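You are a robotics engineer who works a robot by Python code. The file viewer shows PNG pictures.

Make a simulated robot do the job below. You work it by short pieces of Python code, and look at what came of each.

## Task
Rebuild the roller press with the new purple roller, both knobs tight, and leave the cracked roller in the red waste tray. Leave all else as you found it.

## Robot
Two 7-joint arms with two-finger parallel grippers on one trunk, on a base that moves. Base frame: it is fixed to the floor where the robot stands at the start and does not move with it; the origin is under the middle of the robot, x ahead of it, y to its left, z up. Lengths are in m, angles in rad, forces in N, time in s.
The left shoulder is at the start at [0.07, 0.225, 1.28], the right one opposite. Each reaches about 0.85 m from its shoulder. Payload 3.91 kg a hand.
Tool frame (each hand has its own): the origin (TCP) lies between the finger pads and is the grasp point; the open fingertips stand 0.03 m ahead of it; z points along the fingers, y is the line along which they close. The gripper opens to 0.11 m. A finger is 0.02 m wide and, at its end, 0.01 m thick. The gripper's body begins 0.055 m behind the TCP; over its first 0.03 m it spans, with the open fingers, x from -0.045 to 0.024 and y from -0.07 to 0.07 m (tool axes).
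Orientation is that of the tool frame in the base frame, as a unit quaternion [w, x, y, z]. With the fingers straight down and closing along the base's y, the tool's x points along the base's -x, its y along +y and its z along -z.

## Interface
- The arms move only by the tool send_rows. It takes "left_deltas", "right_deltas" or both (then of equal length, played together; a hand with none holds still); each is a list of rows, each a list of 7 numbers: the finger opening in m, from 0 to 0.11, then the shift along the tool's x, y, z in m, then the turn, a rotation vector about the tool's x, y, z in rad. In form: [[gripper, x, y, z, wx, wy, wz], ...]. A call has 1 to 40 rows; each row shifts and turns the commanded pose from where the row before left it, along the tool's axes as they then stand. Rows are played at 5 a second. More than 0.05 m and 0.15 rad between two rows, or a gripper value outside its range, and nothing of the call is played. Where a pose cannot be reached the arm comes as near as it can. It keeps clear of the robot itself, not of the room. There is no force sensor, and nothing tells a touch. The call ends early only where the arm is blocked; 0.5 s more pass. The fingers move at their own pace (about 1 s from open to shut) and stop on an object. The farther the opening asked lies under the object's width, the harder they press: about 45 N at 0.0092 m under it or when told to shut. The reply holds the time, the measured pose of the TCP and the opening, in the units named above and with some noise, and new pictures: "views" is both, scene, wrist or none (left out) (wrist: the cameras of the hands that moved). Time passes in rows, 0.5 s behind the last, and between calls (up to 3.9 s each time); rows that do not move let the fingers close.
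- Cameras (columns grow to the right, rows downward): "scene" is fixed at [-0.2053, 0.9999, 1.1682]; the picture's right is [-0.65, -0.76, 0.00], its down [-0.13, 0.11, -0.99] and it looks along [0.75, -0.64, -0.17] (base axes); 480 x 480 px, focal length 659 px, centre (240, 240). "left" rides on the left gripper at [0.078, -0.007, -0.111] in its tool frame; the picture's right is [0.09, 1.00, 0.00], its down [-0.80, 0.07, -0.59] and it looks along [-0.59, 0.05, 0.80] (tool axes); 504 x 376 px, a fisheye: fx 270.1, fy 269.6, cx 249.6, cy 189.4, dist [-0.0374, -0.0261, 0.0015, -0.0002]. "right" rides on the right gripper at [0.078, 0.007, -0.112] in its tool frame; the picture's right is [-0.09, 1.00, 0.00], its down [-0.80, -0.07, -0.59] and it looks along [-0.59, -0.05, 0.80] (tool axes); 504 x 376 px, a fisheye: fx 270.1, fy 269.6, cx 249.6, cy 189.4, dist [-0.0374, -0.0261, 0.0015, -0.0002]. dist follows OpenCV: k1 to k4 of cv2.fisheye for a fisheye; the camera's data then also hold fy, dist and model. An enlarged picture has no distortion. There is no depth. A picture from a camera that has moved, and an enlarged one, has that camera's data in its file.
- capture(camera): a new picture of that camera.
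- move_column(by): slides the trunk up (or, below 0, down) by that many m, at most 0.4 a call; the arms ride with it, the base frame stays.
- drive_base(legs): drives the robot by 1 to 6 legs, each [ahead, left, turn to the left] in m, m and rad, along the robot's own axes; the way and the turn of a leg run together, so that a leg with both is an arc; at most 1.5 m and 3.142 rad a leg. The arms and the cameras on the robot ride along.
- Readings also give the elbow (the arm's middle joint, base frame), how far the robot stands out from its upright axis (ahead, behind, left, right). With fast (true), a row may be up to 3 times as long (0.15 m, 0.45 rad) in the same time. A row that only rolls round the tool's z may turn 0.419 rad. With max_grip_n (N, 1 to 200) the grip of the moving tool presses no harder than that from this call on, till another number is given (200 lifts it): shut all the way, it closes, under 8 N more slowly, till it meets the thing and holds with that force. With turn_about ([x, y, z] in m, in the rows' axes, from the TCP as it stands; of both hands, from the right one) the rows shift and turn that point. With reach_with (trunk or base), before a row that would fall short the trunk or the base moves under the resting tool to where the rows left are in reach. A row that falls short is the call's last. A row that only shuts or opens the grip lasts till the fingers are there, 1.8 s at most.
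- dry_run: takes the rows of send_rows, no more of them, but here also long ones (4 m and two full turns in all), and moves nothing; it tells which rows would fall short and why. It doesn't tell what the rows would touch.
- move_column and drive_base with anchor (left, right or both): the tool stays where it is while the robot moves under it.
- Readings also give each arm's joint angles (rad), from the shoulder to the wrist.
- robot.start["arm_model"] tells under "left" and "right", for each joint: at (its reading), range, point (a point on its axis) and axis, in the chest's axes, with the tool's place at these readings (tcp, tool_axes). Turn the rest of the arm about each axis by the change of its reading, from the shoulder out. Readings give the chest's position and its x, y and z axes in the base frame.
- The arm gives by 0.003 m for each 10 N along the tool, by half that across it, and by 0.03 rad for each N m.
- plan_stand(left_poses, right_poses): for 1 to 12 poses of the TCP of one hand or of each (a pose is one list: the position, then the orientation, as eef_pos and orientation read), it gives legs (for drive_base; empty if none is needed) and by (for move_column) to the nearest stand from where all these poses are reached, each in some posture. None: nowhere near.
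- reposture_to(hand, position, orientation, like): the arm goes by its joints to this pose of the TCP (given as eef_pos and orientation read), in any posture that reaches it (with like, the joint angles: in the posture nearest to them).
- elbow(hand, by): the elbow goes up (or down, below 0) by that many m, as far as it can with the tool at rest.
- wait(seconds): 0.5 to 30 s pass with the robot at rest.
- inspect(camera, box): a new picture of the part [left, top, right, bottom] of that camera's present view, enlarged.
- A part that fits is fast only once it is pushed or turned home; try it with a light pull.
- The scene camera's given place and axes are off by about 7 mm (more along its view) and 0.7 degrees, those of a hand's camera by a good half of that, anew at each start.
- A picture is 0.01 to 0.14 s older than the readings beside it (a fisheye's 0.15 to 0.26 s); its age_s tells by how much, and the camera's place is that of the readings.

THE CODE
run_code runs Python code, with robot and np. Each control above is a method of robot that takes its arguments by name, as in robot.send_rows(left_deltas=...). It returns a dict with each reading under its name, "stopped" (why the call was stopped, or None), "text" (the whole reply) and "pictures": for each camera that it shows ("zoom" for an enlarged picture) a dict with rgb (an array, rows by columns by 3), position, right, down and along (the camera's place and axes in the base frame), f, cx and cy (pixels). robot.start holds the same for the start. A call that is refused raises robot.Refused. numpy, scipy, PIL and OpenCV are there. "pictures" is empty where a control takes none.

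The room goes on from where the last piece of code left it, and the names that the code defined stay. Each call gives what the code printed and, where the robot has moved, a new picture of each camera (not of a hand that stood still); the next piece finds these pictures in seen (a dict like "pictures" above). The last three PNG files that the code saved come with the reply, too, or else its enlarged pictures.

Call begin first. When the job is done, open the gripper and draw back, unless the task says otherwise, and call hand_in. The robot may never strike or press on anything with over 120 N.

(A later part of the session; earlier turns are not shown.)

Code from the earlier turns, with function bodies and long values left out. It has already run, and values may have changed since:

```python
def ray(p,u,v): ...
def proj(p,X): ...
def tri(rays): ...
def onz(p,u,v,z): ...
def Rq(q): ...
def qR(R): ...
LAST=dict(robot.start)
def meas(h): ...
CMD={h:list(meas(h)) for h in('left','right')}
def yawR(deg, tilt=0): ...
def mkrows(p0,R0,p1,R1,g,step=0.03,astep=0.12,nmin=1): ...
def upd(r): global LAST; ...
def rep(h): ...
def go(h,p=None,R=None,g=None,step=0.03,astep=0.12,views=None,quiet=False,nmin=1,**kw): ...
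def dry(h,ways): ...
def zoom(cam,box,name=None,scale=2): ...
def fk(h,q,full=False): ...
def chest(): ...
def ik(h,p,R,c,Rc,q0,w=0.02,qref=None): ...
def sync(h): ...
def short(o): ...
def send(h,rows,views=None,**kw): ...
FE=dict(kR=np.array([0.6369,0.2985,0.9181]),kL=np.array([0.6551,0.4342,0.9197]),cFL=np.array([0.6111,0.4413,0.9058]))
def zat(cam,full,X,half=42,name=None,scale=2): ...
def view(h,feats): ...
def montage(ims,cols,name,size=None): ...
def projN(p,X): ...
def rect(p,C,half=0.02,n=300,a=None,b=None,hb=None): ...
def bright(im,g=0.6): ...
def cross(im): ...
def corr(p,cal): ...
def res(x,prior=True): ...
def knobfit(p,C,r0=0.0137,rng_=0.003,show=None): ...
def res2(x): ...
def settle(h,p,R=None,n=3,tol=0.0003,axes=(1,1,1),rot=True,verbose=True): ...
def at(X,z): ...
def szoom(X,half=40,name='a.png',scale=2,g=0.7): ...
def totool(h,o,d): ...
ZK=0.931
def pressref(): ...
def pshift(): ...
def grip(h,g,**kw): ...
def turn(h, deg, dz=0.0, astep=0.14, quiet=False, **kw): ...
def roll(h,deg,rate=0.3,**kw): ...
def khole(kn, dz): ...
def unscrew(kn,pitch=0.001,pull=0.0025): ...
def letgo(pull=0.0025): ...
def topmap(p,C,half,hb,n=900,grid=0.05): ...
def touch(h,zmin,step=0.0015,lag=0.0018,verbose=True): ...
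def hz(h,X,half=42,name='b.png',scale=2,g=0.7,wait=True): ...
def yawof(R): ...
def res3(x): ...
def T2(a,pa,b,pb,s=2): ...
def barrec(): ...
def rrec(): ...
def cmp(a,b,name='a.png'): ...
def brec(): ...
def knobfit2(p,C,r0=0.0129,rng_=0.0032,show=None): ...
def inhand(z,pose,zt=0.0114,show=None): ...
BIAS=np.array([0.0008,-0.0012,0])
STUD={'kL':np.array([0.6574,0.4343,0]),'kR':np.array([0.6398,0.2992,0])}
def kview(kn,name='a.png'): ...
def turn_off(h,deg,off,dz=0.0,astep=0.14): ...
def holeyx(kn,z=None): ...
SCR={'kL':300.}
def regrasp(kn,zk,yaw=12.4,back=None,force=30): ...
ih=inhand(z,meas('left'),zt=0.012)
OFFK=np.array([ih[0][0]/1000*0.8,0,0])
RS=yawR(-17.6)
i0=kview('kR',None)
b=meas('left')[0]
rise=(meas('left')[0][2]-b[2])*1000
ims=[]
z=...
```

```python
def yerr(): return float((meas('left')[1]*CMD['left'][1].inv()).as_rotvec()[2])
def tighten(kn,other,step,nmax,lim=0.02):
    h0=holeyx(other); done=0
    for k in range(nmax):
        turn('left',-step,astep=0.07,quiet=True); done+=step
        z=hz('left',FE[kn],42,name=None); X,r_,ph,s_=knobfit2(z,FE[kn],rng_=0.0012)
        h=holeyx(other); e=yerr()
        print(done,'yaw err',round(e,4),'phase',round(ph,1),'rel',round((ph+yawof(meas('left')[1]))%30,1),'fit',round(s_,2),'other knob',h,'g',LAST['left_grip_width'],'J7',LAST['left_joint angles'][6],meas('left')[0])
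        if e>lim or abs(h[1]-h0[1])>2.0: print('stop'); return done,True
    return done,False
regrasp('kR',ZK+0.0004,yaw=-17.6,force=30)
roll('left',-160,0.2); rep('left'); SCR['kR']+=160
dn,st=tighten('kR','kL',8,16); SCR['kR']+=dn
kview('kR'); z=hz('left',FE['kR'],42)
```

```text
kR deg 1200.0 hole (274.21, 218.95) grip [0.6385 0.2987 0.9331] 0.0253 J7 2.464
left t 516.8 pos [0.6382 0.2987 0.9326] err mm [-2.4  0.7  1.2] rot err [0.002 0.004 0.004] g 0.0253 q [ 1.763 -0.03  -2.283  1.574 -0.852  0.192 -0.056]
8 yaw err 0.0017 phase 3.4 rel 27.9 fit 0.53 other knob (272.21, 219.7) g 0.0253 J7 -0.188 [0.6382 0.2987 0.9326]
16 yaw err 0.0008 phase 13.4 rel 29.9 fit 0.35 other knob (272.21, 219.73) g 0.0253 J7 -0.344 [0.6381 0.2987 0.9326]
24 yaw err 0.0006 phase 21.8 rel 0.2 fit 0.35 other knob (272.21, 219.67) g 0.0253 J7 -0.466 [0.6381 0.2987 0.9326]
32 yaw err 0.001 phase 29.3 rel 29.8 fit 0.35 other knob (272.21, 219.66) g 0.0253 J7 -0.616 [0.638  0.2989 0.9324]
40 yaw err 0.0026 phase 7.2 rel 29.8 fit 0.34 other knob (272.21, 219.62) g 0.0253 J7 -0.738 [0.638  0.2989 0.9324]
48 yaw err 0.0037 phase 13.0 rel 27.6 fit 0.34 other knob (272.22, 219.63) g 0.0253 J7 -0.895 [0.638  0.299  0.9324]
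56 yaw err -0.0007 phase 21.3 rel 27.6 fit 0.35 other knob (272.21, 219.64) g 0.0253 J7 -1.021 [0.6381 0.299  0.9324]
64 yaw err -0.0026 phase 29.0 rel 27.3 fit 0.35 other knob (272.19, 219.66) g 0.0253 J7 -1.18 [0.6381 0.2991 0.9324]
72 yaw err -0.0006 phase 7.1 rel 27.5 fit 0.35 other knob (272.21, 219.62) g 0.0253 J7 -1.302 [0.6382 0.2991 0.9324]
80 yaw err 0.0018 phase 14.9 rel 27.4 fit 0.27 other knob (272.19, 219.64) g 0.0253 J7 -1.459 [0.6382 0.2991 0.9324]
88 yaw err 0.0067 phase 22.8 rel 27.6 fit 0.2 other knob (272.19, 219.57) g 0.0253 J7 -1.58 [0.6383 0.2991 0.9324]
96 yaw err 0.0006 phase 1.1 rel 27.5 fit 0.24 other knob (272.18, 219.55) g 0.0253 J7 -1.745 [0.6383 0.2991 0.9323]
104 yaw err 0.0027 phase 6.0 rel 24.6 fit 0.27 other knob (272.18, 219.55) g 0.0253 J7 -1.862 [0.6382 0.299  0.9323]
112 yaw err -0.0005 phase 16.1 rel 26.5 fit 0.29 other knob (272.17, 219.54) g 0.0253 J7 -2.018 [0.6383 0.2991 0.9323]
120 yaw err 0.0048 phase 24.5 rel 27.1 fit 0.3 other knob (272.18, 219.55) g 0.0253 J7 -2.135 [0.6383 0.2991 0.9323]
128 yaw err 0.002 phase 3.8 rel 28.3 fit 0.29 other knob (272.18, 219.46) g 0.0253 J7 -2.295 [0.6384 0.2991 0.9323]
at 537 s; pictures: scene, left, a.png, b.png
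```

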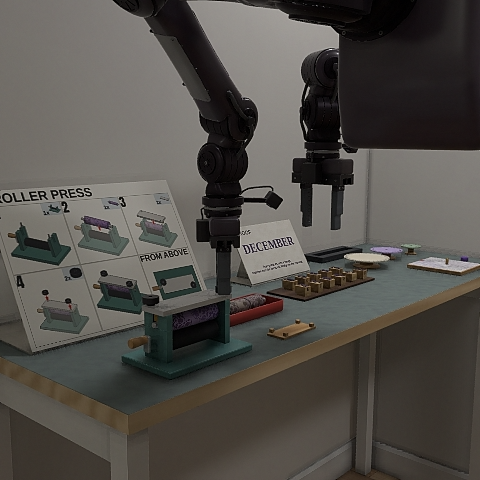

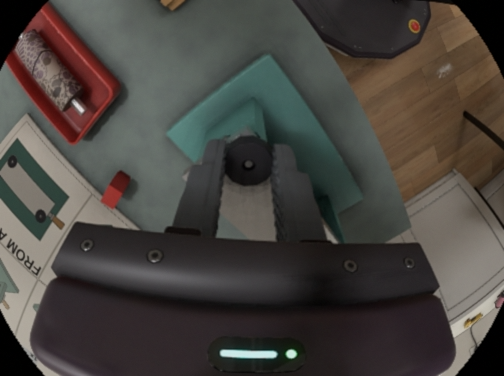

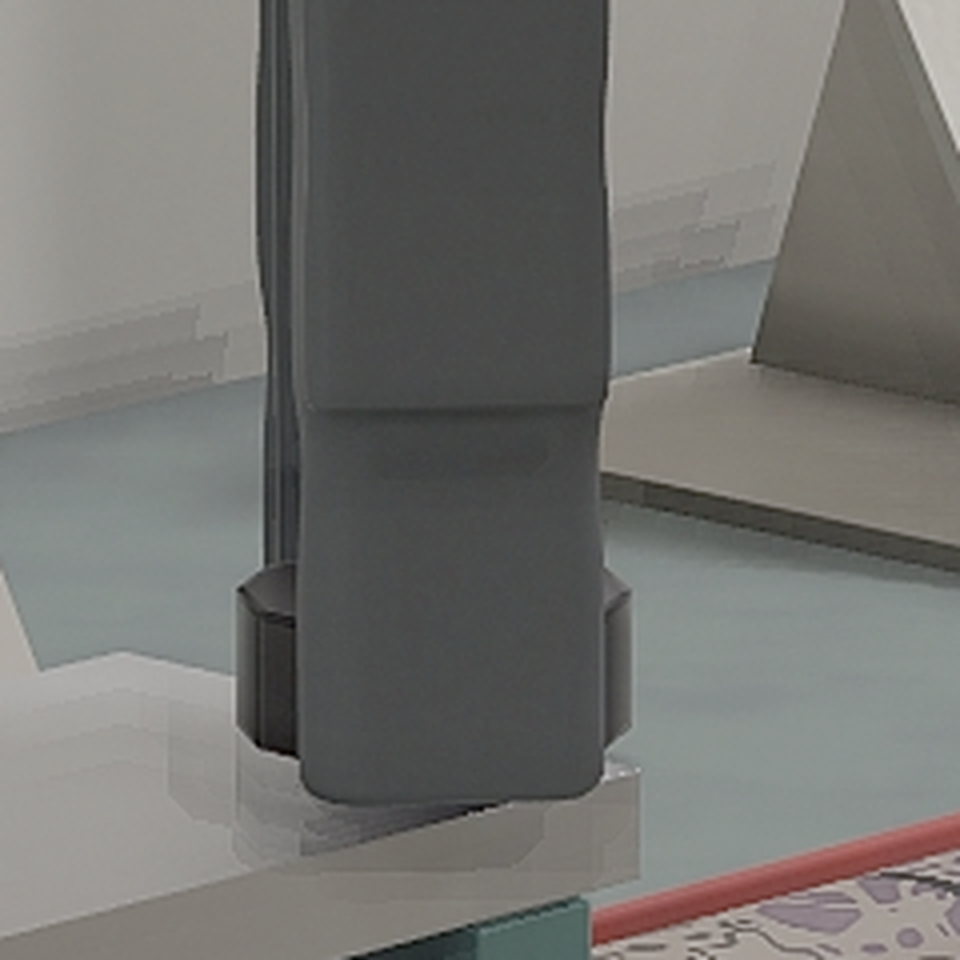

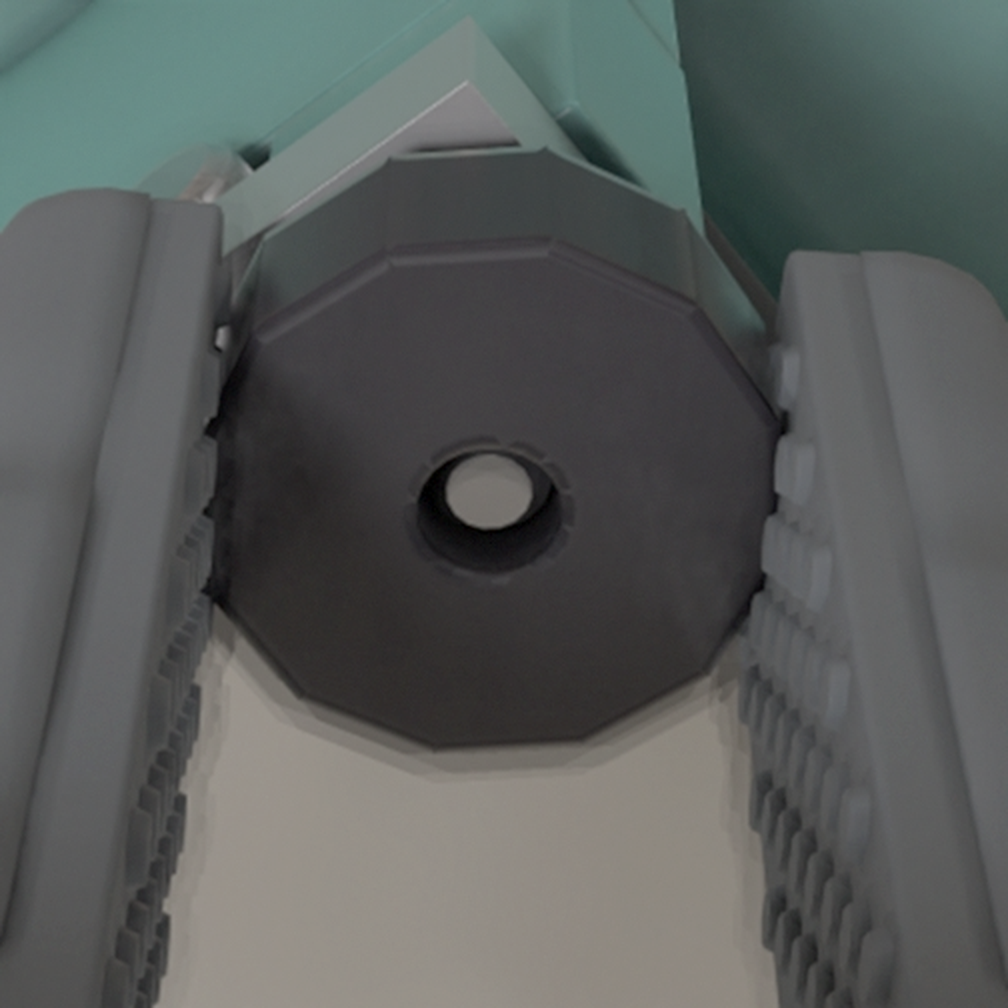

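```python
im=regrasp('kR',ZK+0.0002,yaw=-17.6,back=288,force=30)
dn,st=tighten('kR','kL',6,15); SCR['kR']+=dn
montage([im,kview('kR',None)],2,'a.png',(720,720)); z=hz('left',FE['kR'],42); print(holeyx('kR'))
```

```text
kR deg 1488.0 hole (276.68, 218.22) grip [0.6399 0.2997 0.9319] 0.0267 J7 2.463
6 yaw err 0.0049 phase 3.6 rel 10.3 fit 0.76 other knob (272.15, 219.36) g 0.0265 J7 2.372 [0.6408 0.2988 0.9332]
12 yaw err 0.0048 phase 4.6 rel 5.3 fit 0.7 other knob (272.16, 219.33) g 0.0256 J7 2.272 [0.6394 0.2981 0.9326]
18 yaw err 0.0057 phase 5.7 rel 0.4 fit 0.7 other knob (272.17, 219.31) g 0.0251 J7 2.175 [0.6396 0.2979 0.9327]
24 yaw err 0.0048 phase 11.0 rel 29.7 fit 0.73 other knob (272.16, 219.25) g 0.025 J7 2.077 [0.6396 0.2977 0.9327]
30 yaw err 0.0055 phase 1.8 rel 14.5 fit 0.25 other knob (272.17, 219.26) g 0.025 J7 1.979 [0.6396 0.2977 0.9327]
36 yaw err 0.0064 phase 27.1 rel 3.9 fit 0.28 other knob (272.16, 219.25) g 0.025 J7 1.881 [0.6396 0.2977 0.9327]
42 yaw err 0.0091 phase 29.7 rel 0.6 fit 0.21 other knob (272.19, 219.2) g 0.025 J7 1.784 [0.6396 0.2976 0.9327]
48 yaw err 0.0017 phase 4.7 rel 29.2 fit 0.82 other knob (272.19, 219.11) g 0.025 J7 1.686 [0.6394 0.2977 0.9327]
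54 yaw err 0.0043 phase 10.5 rel 29.2 fit 0.85 other knob (272.19, 219.14) g 0.025 J7 1.592 [0.6394 0.2976 0.9327]
60 yaw err 0.0074 phase 17.2 rel 0.0 fit 0.25 other knob (272.19, 219.16) g 0.025 J7 1.496 [0.6394 0.2976 0.9327]
66 yaw err 0.0043 phase 13.4 rel 20.1 fit 0.69 other knob (272.2, 219.14) g 0.025 J7 1.396 [0.6393 0.2976 0.9326]
72 yaw err 0.0043 phase 29.0 rel 29.6 fit 0.78 other knob (272.21, 219.06) g 0.025 J7 1.299 [0.6393 0.2976 0.9327]
78 yaw err 0.0043 phase 4.8 rel 29.5 fit 0.76 other knob (272.2, 219.12) g 0.025 J7 1.204 [0.6392 0.2976 0.9326]
84 yaw err 0.0027 phase 8.5 rel 27.1 fit 0.73 other knob (272.21, 219.07) g 0.0251 J7 1.122 [0.6391 0.2977 0.9326]
90 yaw err 0.0106 phase 3.3 rel 16.3 fit 0.48 other knob (272.21, 219.01) g 0.0251 J7 1.035 [0.639  0.2977 0.9326]
code63:9: RuntimeWarning: invalid value encountered in scalar divide
  return round(float((m*yy).sum()/m.sum()),2),round(float((m*xx).sum()/m.sum()),2)
(nan, nan)
at 562 s; pictures: scene, left, a.png, b.png
```

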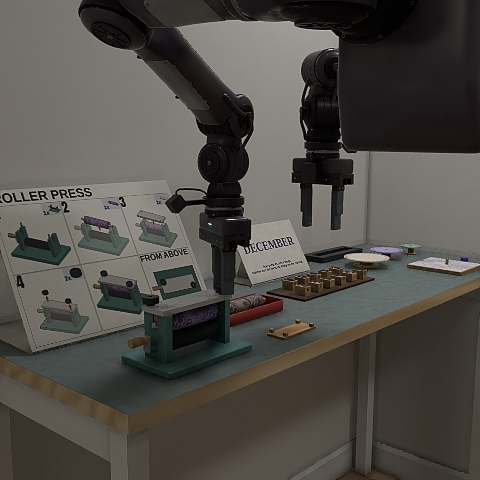

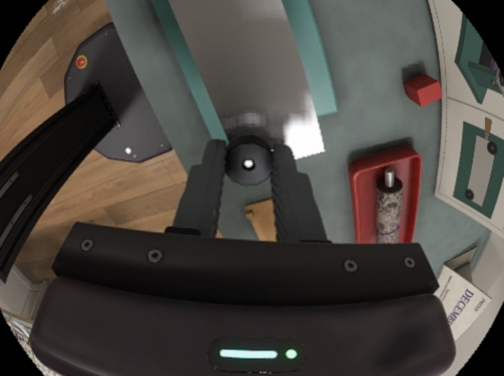

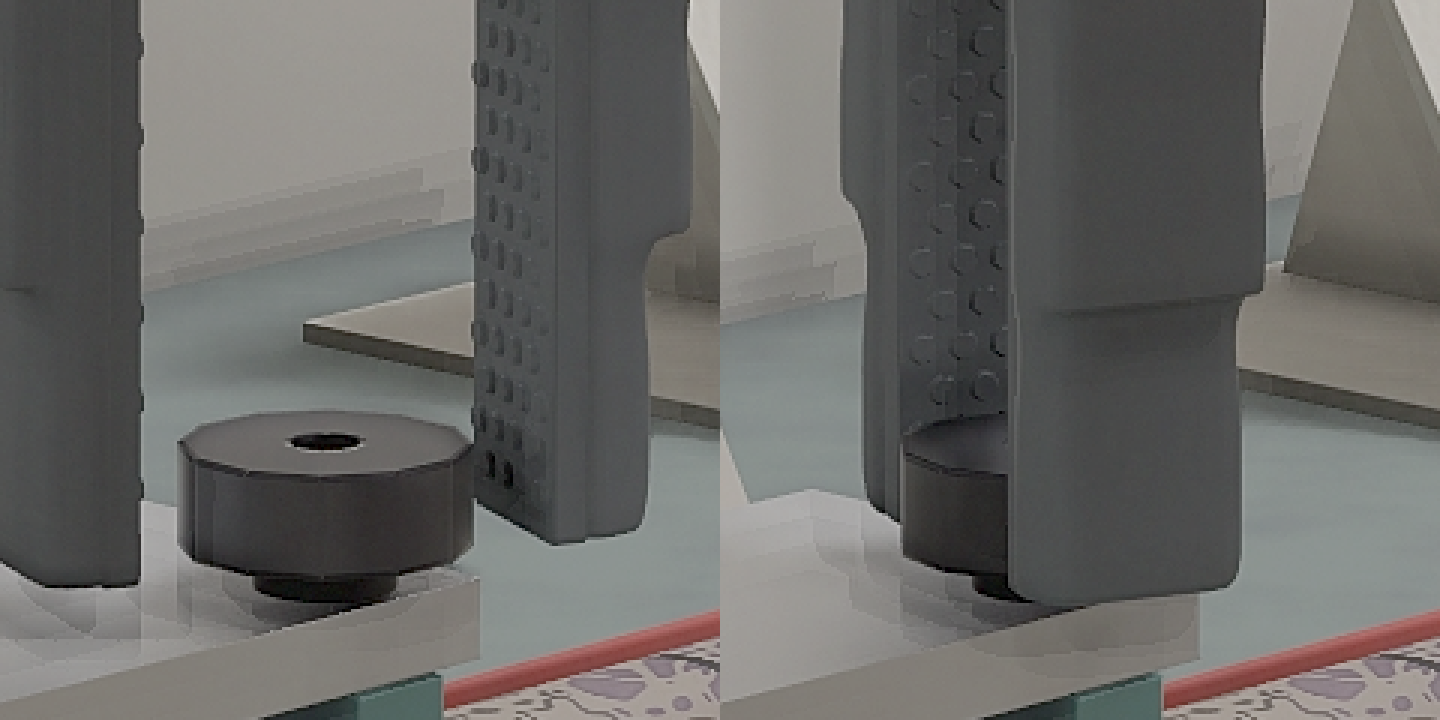

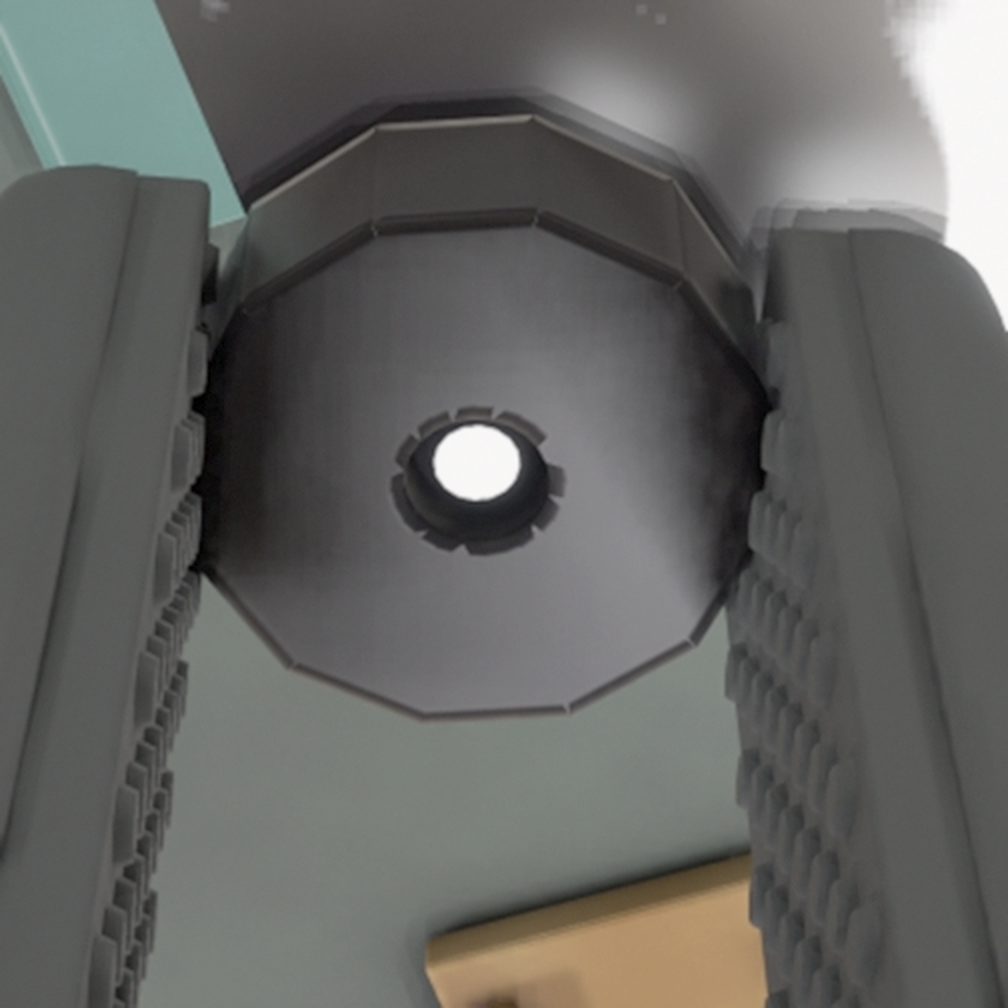

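```python
def tighten(kn,other,step,nmax,lim=0.02):
    h0=holeyx(other); done=0
    for k in range(nmax):
        turn('left',-step,astep=0.07,quiet=True); done+=step
        z=hz('left',FE[kn],42,name=None); X,r_,ph,s_=knobfit2(z,FE[kn],rng_=0.0028)
        h=holeyx(other); e=yerr()
        print(done,'yaw err',round(e,4),'phase',round(ph,1),'rel',round((ph+yawof(meas('left')[1]))%30,1),'fit',round(s_,2),'other knob',h,'g',LAST['left_grip_width'],'J7',LAST['left_joint angles'][6],meas('left')[0])
        if e>lim or abs(h[1]-h0[1])>2.0: print('stop'); return done,True
    return done,False
dn,st=tighten('kR','kL',4,10); SCR['kR']+=dn
kview('kR'); z=hz('left',FE['kR'],42)
```

```text
4 yaw err 0.0044 phase 19.1 rel 27.8 fit 0.7 other knob (272.21, 218.97) g 0.0251 J7 0.969 [0.639  0.2977 0.9326]
8 yaw err 0.0121 phase 21.9 rel 27.0 fit 0.7 other knob (272.22, 218.93) g 0.0251 J7 0.906 [0.6391 0.2978 0.9326]
12 yaw err 0.0064 phase 28.5 rel 29.3 fit 0.65 other knob (272.2, 218.81) g 0.0251 J7 0.836 [0.6391 0.2978 0.9326]
16 yaw err 0.0118 phase 0.3 rel 27.4 fit 0.62 other knob (272.18, 218.82) g 0.0251 J7 0.78 [0.639  0.2978 0.9326]
20 yaw err 0.0074 phase 3.1 rel 25.9 fit 0.58 other knob (272.16, 218.68) g 0.0251 J7 0.712 [0.639  0.2978 0.9326]
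24 yaw err 0.011 phase 8.1 rel 27.1 fit 0.57 other knob (272.14, 218.66) g 0.0253 J7 0.648 [0.6391 0.2979 0.9326]
28 yaw err 0.0091 phase 11.0 rel 26.0 fit 0.53 other knob (272.15, 218.68) g 0.0253 J7 0.585 [0.6391 0.2979 0.9326]
32 yaw err 0.008 phase 13.7 rel 24.6 fit 0.56 other knob (272.16, 218.71) g 0.0256 J7 0.527 [0.6394 0.2983 0.9326]
36 yaw err 0.0076 phase 15.0 rel 21.8 fit 0.57 other knob (272.18, 218.75) g 0.0258 J7 0.468 [0.6398 0.2986 0.9326]
40 yaw err 0.0021 phase 16.4 rel 18.9 fit 0.61 other knob (272.2, 218.79) g 0.0262 J7 0.4 [0.6412 0.2999 0.9336]
at 572 s; pictures: scene, left, a.png, b.png
```

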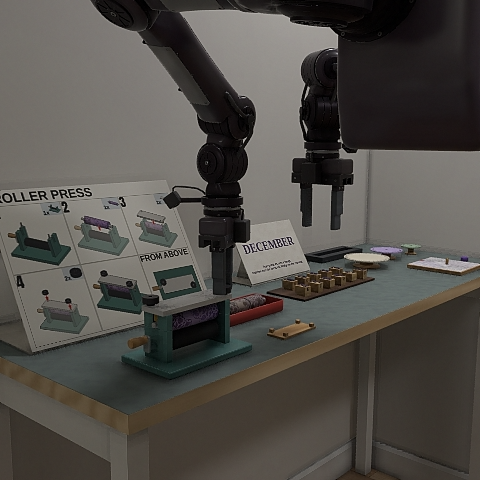

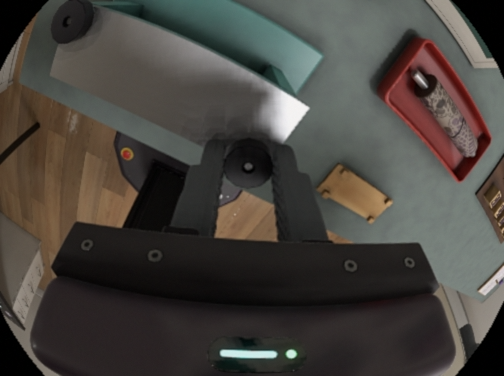

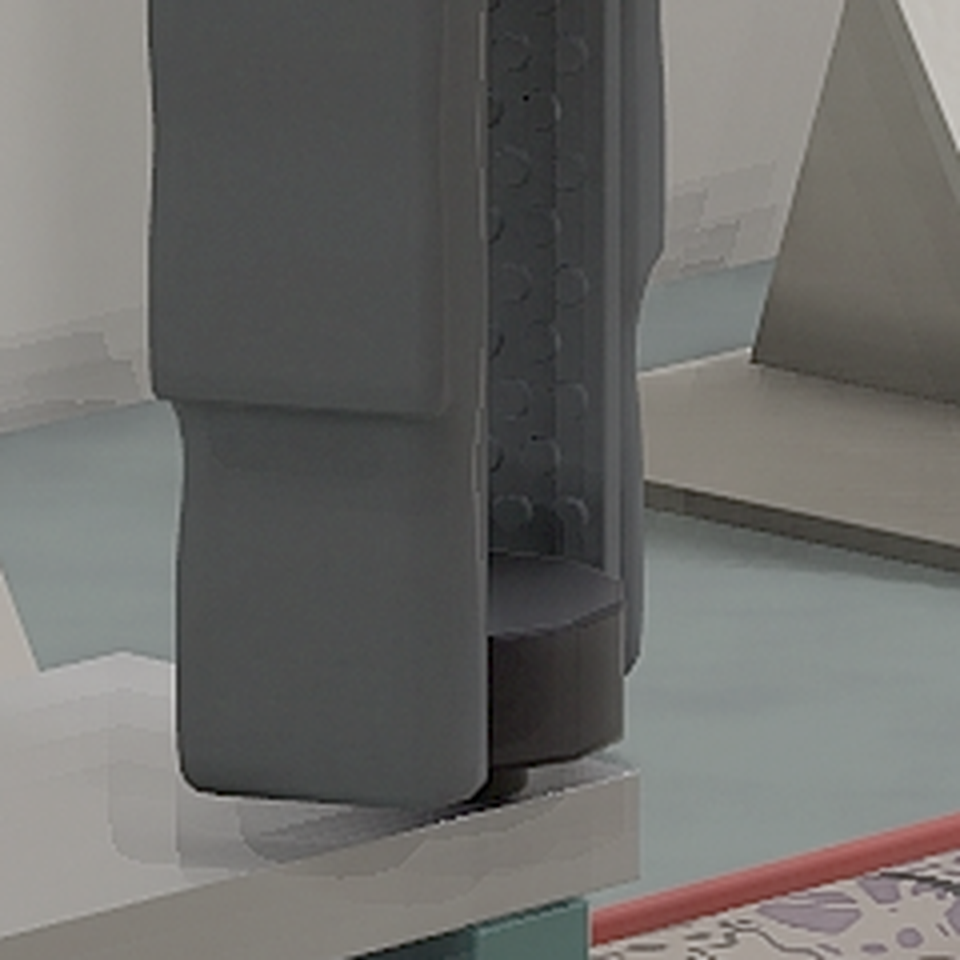

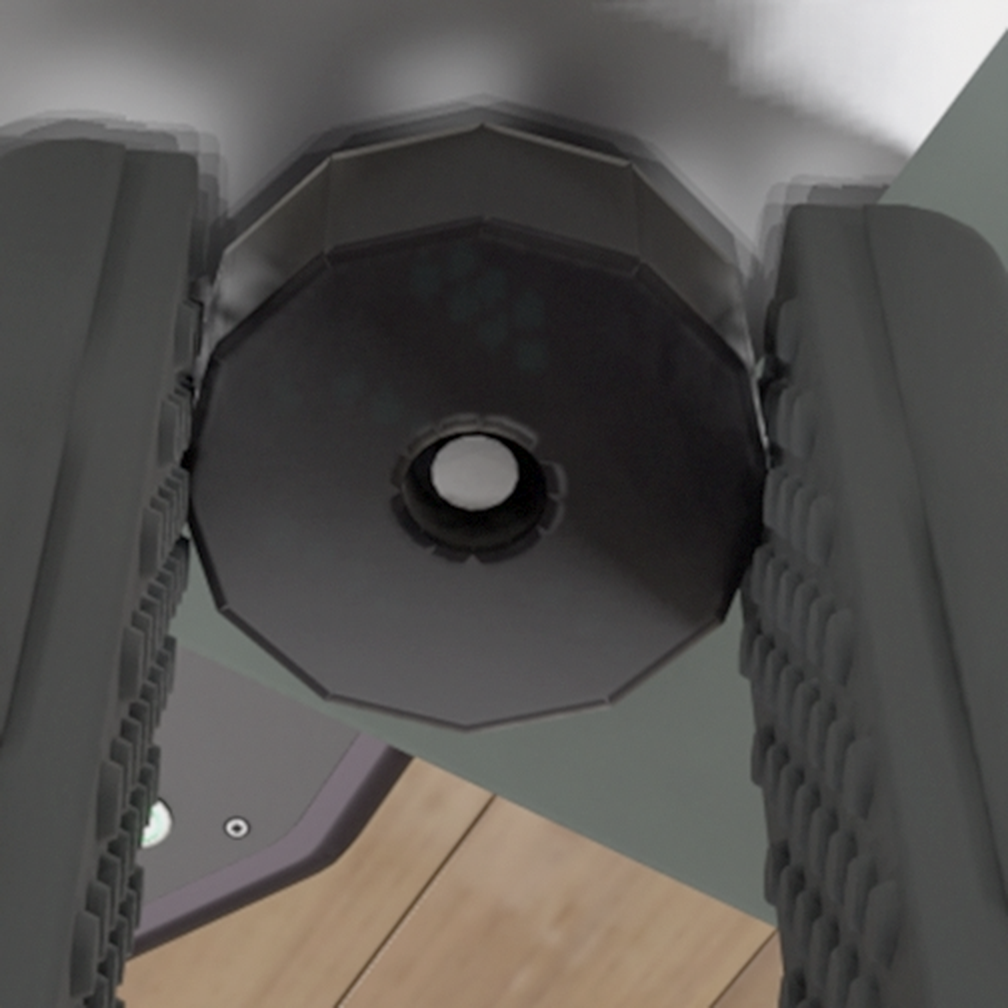

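```python
import os; print(len(os.listdir('.')),sorted(os.listdir('.'))[:30])
grip('left',0.04); roll('left',130,0.41)
go('left',at(STUD['kR'],ZK+0.0002)+BIAS,yawR(-17.6),nmin=2,quiet=True)
z=hz('left',FE['kR'],42); f=knobfit2(z,FE['kR']); print(holeyx('kR'),f); kview('kR')
```

```text
10 ['.link', '.mark', '.new', '.shown', 'a.png', 'b.png', 'c.png', 'now.json', 'pics', 'printed.txt']
(277.05, 217.86) (array([0.6383, 0.2991, 0.9196]), np.float64(0.012774454679793728), np.float64(16.229290649940044), np.float64(0.7274805307388306))
at 576 s; pictures: scene, left, b.png, a.png
```

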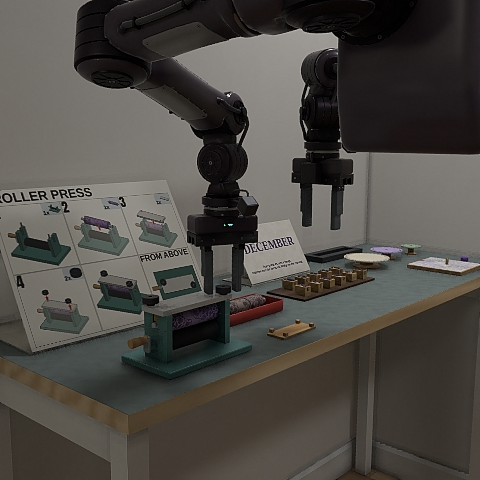

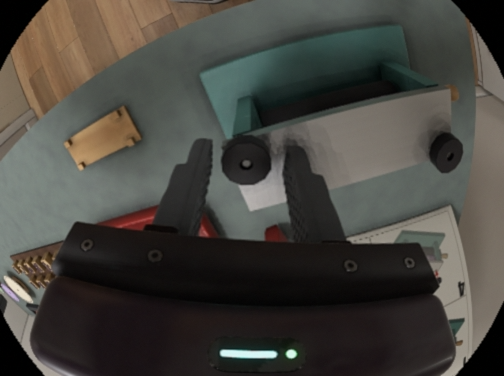

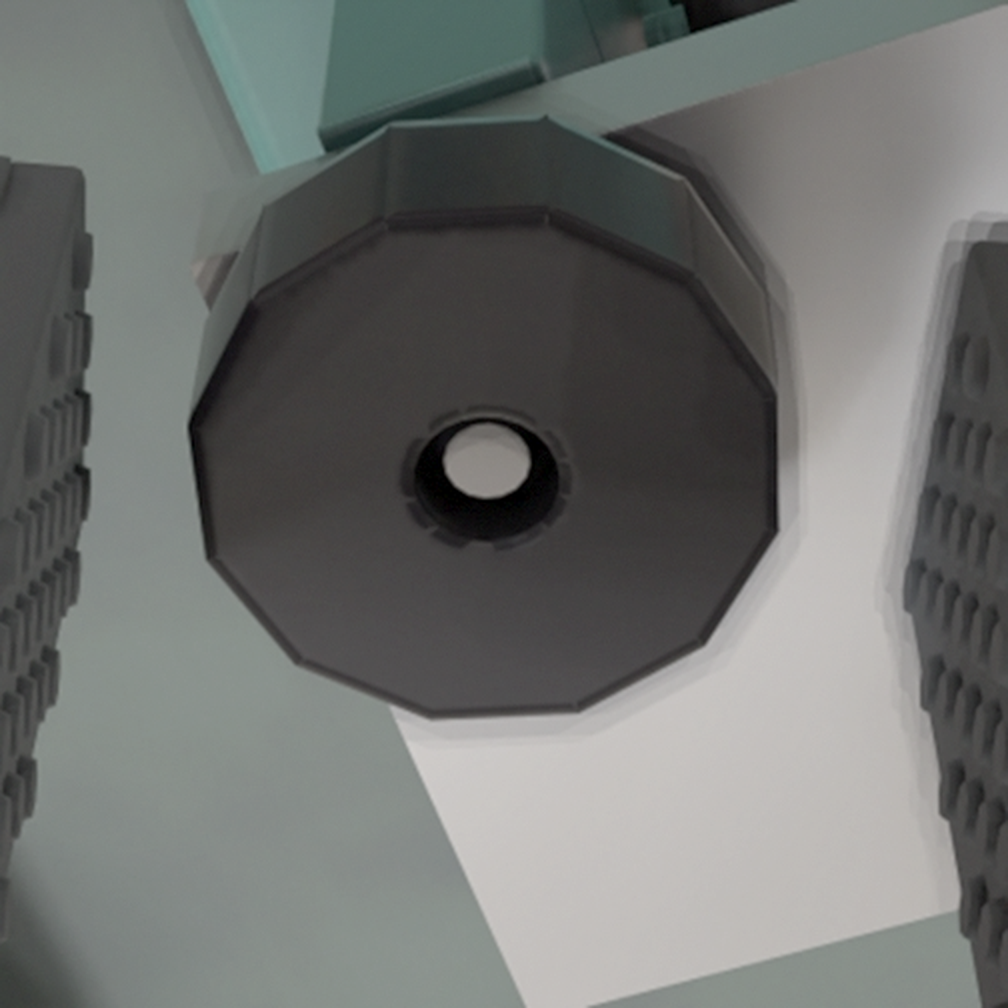

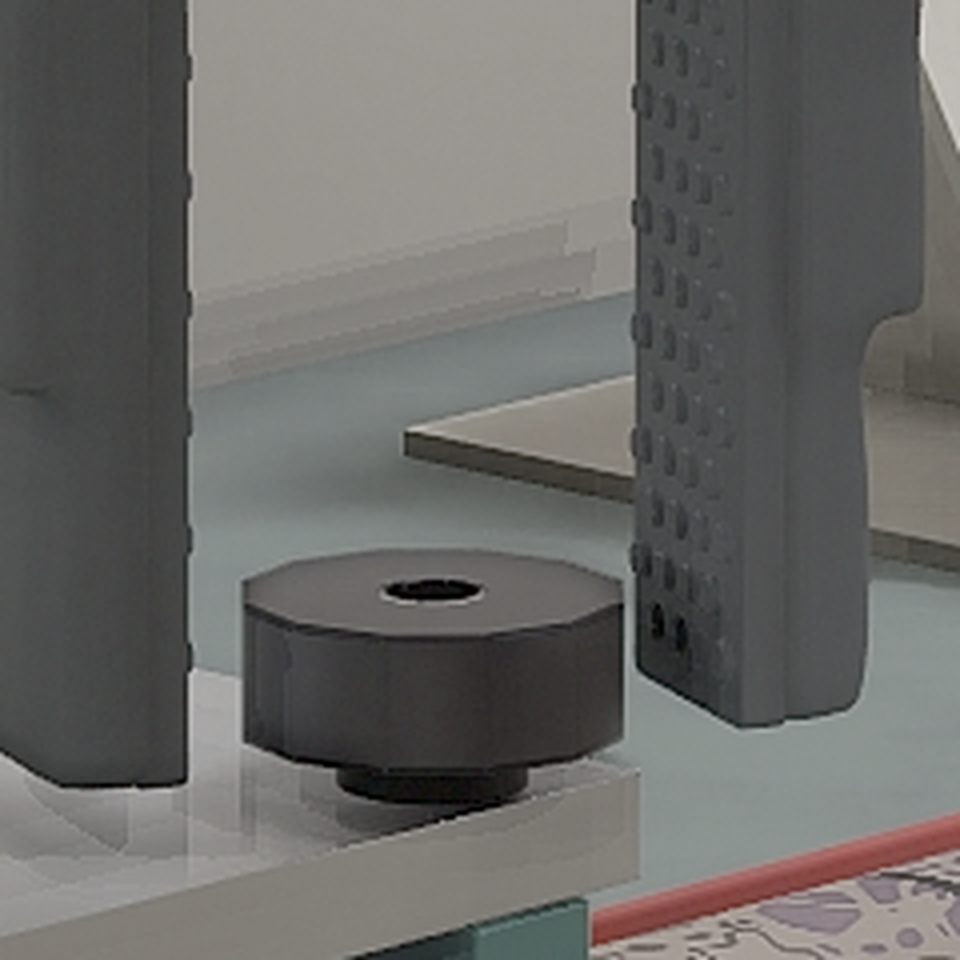

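```python
def snug(kn,other,step=4,nmax=15,lim=0.025):
    h0=holeyx(other); prev=None; slow=0; tot=0
    for k in range(nmax):
        turn('left',-step,astep=0.07,quiet=True)
        z=hz('left',FE[kn],42,name=None); X,r_,ph,s_=knobfit2(z,FE[kn],rng_=0.0028)
        h=holeyx(other); e=yerr(); dph=None if prev is None else (ph-prev+15)%30-15; prev=ph; tot+=dph or 0
        print((k+1)*step,'yaw err',round(e,4),'phase',round(ph,1),'moved',None if dph is None else round(dph,1),'rel',round((ph+yawof(meas('left')[1]))%30,1),'fit',round(s_,2),'other',h,'g',LAST['left_grip_width'],'J7',LAST['left_joint angles'][6])
        slow=slow+1 if (dph is not None and dph<0.5*step) else 0
        if e>lim or abs(h[1]-h0[1])>2.0 or slow>=2: print('stop'); return True
    return False
go('left',at(STUD['kR'],ZK+0.0002)+[0.0003,-0.0014,0],nmin=2,quiet=True)
grip('left',0.0,max_grip_n=45); rep('left')
st=snug('kR','kL')
kview('kR'); z=hz('left',FE['kR'],42)
```

```text
left t 577.1 pos [0.6399 0.2995 0.932 ] err mm [-0.2  1.7  0.8] rot err [ 0.  0. -0.] g 0.0264 q [ 1.422  0.154 -1.819  1.496 -1.286 -0.129  2.475]
4 yaw err 0.0069 phase 19.7 moved None rel 28.5 fit 0.74 other (272.17, 218.75) g 0.0265 J7 2.412
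8 yaw err 0.0073 phase 19.9 moved 0.2 rel 24.8 fit 0.77 other (272.2, 218.67) g 0.0266 J7 2.347
12 yaw err 0.0111 phase 20.9 moved 1.0 rel 21.9 fit 0.78 other (272.19, 218.7) g 0.0266 J7 2.281
stop
at 581 s; pictures: scene, left, a.png, b.png
```

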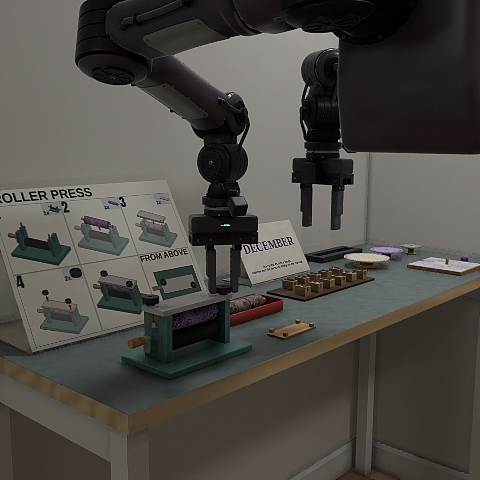

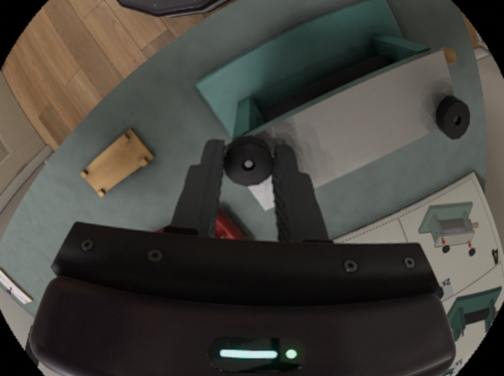

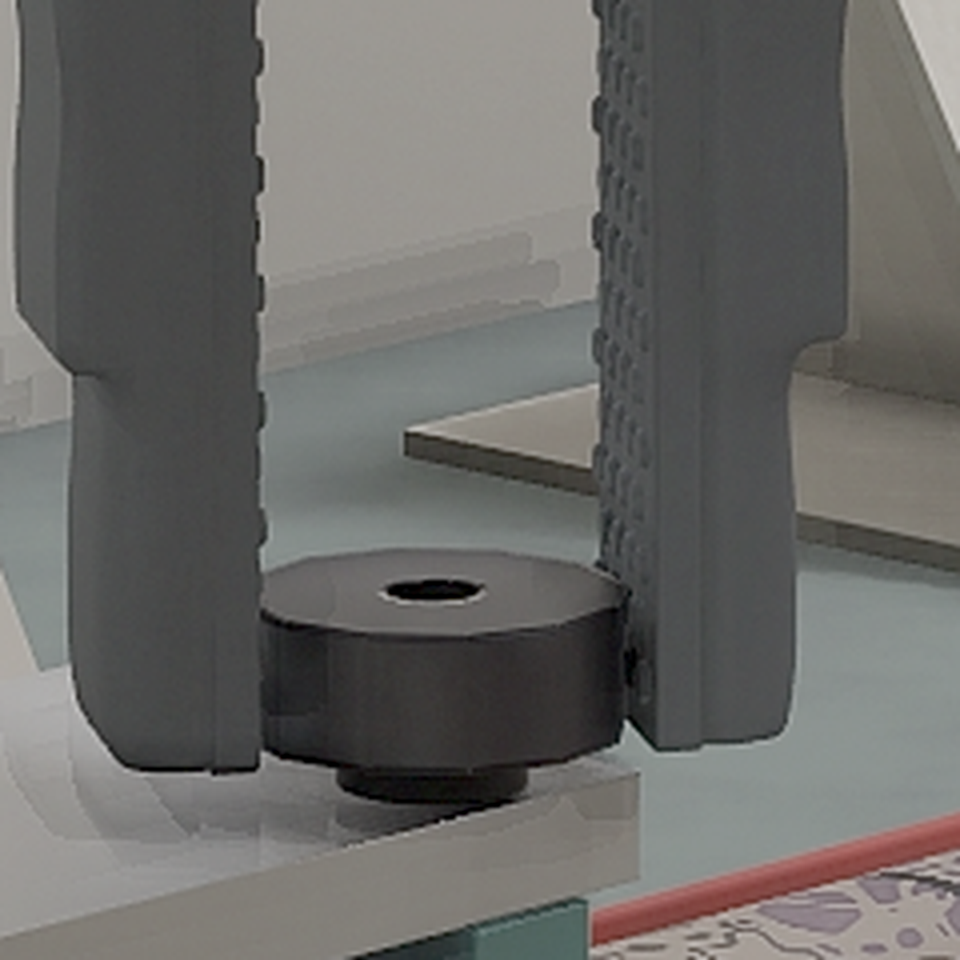

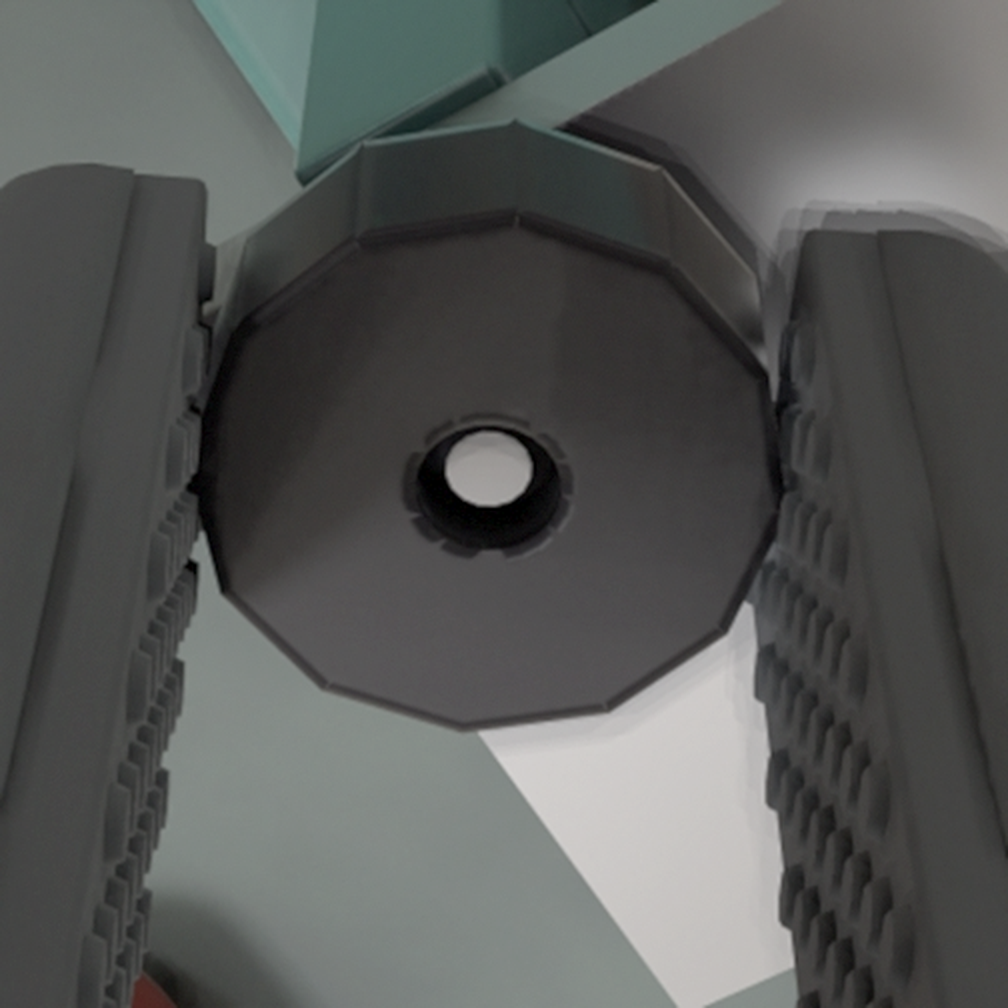

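```python
def snug2(kn,other,step=4,nmax=25,lim=0.025):
    h0=holeyx(other); prev=None; tot=0; gmin=1
    for k in range(nmax):
        turn('left',-step,astep=0.07,quiet=True)
        z=hz('left',FE[kn],42,name=None); X,r_,ph,s_=knobfit2(z,FE[kn],rng_=0.0028)
        h=holeyx(other); e=yerr(); dph=0 if prev is None else (ph-prev+15)%30-15; prev=ph; tot+=dph; g=LAST['left_grip_width']; gmin=min(g,gmin)
        print((k+1)*step,'yaw err',round(e,4),'phase',round(ph,1),'knob moved',round(tot,1),'fit',round(s_,2),'other',h,'g',g,'J7',LAST['left_joint angles'][6])
        if e>lim or abs(h[1]-h0[1])>2.5: print('stop: load'); return True
        if gmin<0.0254 and g>gmin+0.0008: print('stop: slipped off the flats'); return True
        if LAST['left_joint angles'][6]<-2.75: print('wrist end'); return False
    return False
st=snug2('kR','kL')
kview('kR'); z=hz('left',FE['kR'],42)
```

```text
4 yaw err 0.0081 phase 21.8 knob moved 0 fit 0.82 other (272.18, 218.7) g 0.0266 J7 2.218
8 yaw err 0.0089 phase 23.3 knob moved 1.5 fit 0.85 other (272.2, 218.71) g 0.0265 J7 2.15
12 yaw err 0.0092 phase 23.6 knob moved 1.7 fit 0.86 other (272.19, 218.67) g 0.0263 J7 2.086
16 yaw err -0.0008 phase 23.0 knob moved 1.2 fit 0.81 other (272.2, 218.63) g 0.0257 J7 2.009
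20 yaw err -0.0053 phase 22.3 knob moved 0.4 fit 0.75 other (272.2, 218.61) g 0.025 J7 1.943
24 yaw err 0.0109 phase 22.4 knob moved 0.6 fit 0.76 other (272.2, 218.62) g 0.0248 J7 1.892
28 yaw err 0.0037 phase 26.1 knob moved 4.2 fit 0.78 other (272.19, 218.68) g 0.0248 J7 1.822
32 yaw err 0.0073 phase 29.4 knob moved 7.5 fit 0.8 other (272.19, 218.58) g 0.0248 J7 1.759
36 yaw err 0.0133 phase 3.3 knob moved 11.5 fit 0.81 other (272.18, 218.61) g 0.0248 J7 1.698
40 yaw err 0.0121 phase 7.7 knob moved 15.9 fit 0.82 other (272.18, 218.58) g 0.025 J7 1.634
44 yaw err 0.0092 phase 10.5 knob moved 18.6 fit 0.83 other (272.18, 218.59) g 0.025 J7 1.566
48 yaw err 0.009 phase 13.4 knob moved 21.6 fit 0.83 other (272.18, 218.62) g 0.025 J7 1.497
52 yaw err 0.0219 phase 17.8 knob moved 26.0 fit 0.84 other (272.19, 218.61) g 0.0251 J7 1.445
56 yaw err 0.0236 phase 16.9 knob moved 25.1 fit 0.89 other (272.18, 218.65) g 0.0257 J7 1.382
stop: slipped off the flats
at 597 s; pictures: scene, left, a.png, b.png
```

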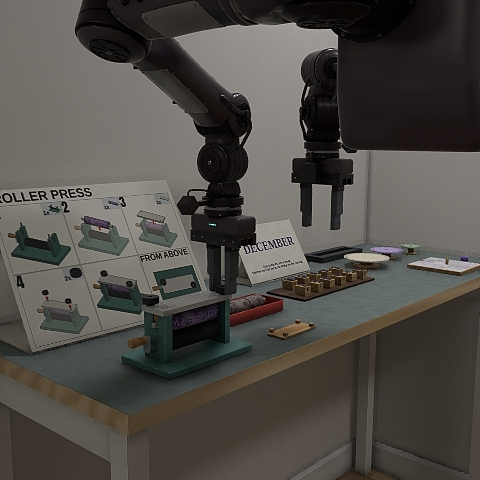

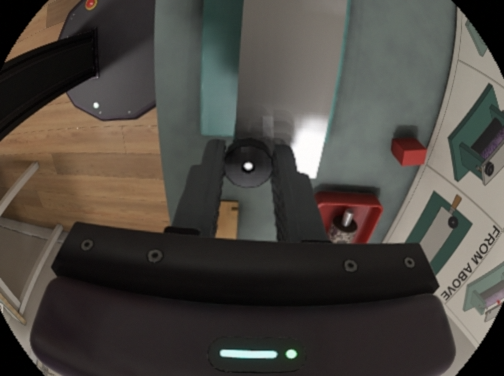

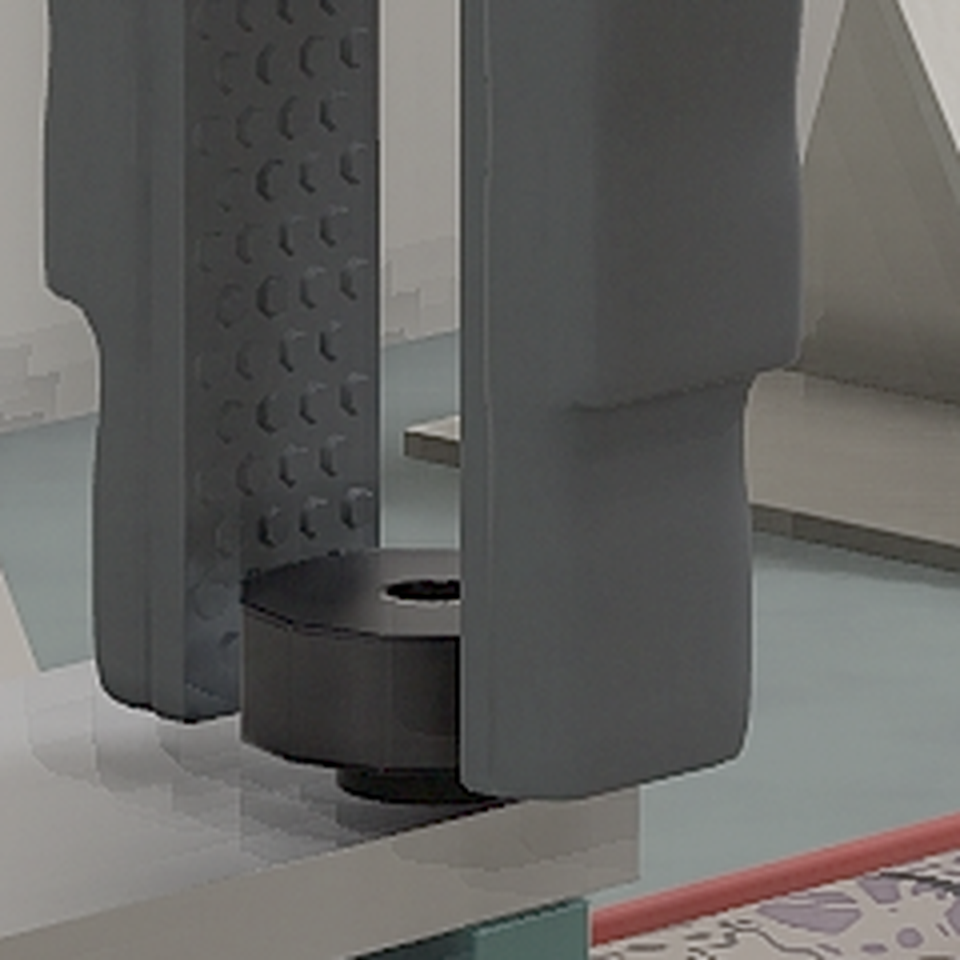

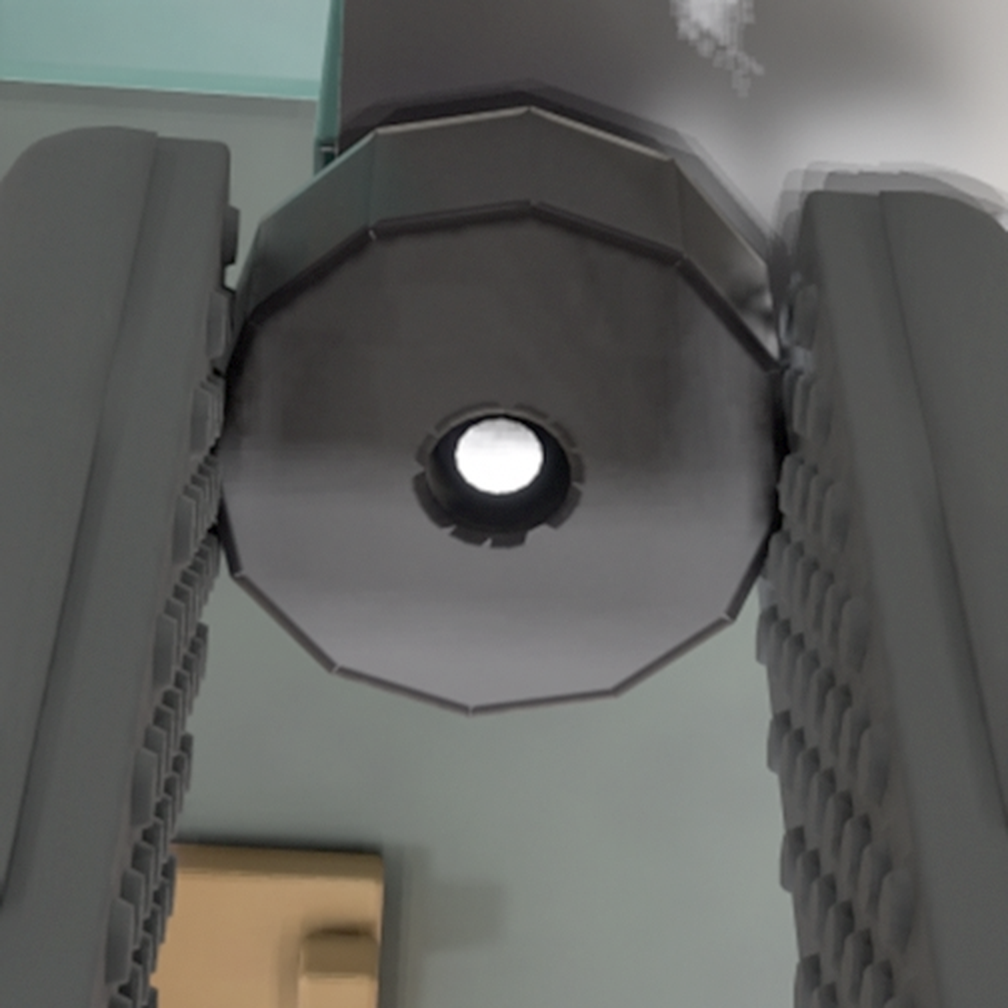

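```python
turn('left',1.3,quiet=True); grip('left',0.04); upd(robot.wait(seconds=0.5))
go('left',at(CMD['left'][0],0.975),step=0.012,quiet=True)
go('left',at(STUD['kL'],0.975)+BIAS,yawR(12.4))
z=hz('left',FE['kL'],42,name=None); f=knobfit2(z,FE['kL']+[0,0,0.0005]); print(f)
go('left',at(STUD['kL'],ZK+0.0006)+BIAS,step=0.008)
print(holeyx('kL'),holeyx('kR'))
grip('left',0.0,max_grip_n=45); rep('left'); PR0=pressref()
for k in range(5):
    roll('left',-45,0.2); print(45*(k+1),round(yerr(),4),LAST['left_grip_width'],holeyx('kR'))
    if yerr()>0.012: break
else:
    for k in range(3):
        roll('left',-15,0.1); print(225+15*(k+1),round(yerr(),4),LAST['left_grip_width'],holeyx('kR'))
        if yerr()>0.012: break
rep('left'); pshift(); kview('kL'); z=hz('left',FE['kL'],42)
```

```text
left t 603.5 pos [0.6553 0.4356 0.9764] err mm [-2.9  2.5  1.4] rot err [-0.008 -0.001  0.   ] g 0.0396 q [ 1.55   0.543 -1.827  1.695 -1.3   -0.051  2.803]
(array([0.6584, 0.4348, 0.9201]), np.float64(0.013025126550113321), np.float64(16.488088377014897), np.float64(0.6281613111495972))
left t 605.4 pos [0.6559 0.4363 0.9338] err mm [-2.3  3.2  2.2] rot err [-0.004 -0.002 -0.002] g 0.0396 q [ 1.468  0.515 -1.871  1.618 -1.218 -0.105  2.752]
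(272.08, 218.56) (277.31, 218.23)
left t 606.4 pos [0.657  0.4349 0.9333] err mm [-1.2  1.8  1.7] rot err [-0.008  0.001  0.006] g 0.0247 q [ 1.468  0.513 -1.868  1.616 -1.218 -0.103  2.759]
45 0.0033 0.0247 (277.33, 218.23)
90 -0.0039 0.0247 (277.31, 218.31)
135 0.0015 0.0247 (277.32, 218.25)
180 0.0 0.0247 (277.36, 218.28)
225 0.0033 0.0247 (277.36, 218.27)
240 0.0073 0.0247 (277.39, 218.24)
255 0.0014 0.0247 (277.35, 218.23)
270 0.0018 0.0247 (277.35, 218.21)
left t 615.1 pos [0.6573 0.4331 0.9336] err mm [-0.9 -0.   2. ] rot err [-0.003 -0.     0.002] g 0.0247 q [ 1.721  0.396 -2.225  1.67  -0.96   0.079 -1.801]
press shift in scene mm [(-0.0, 0.02, 0.997), (-0.01, 0.01, 1.0)]
at 616 s; pictures: scene, left, a.png, b.png
```

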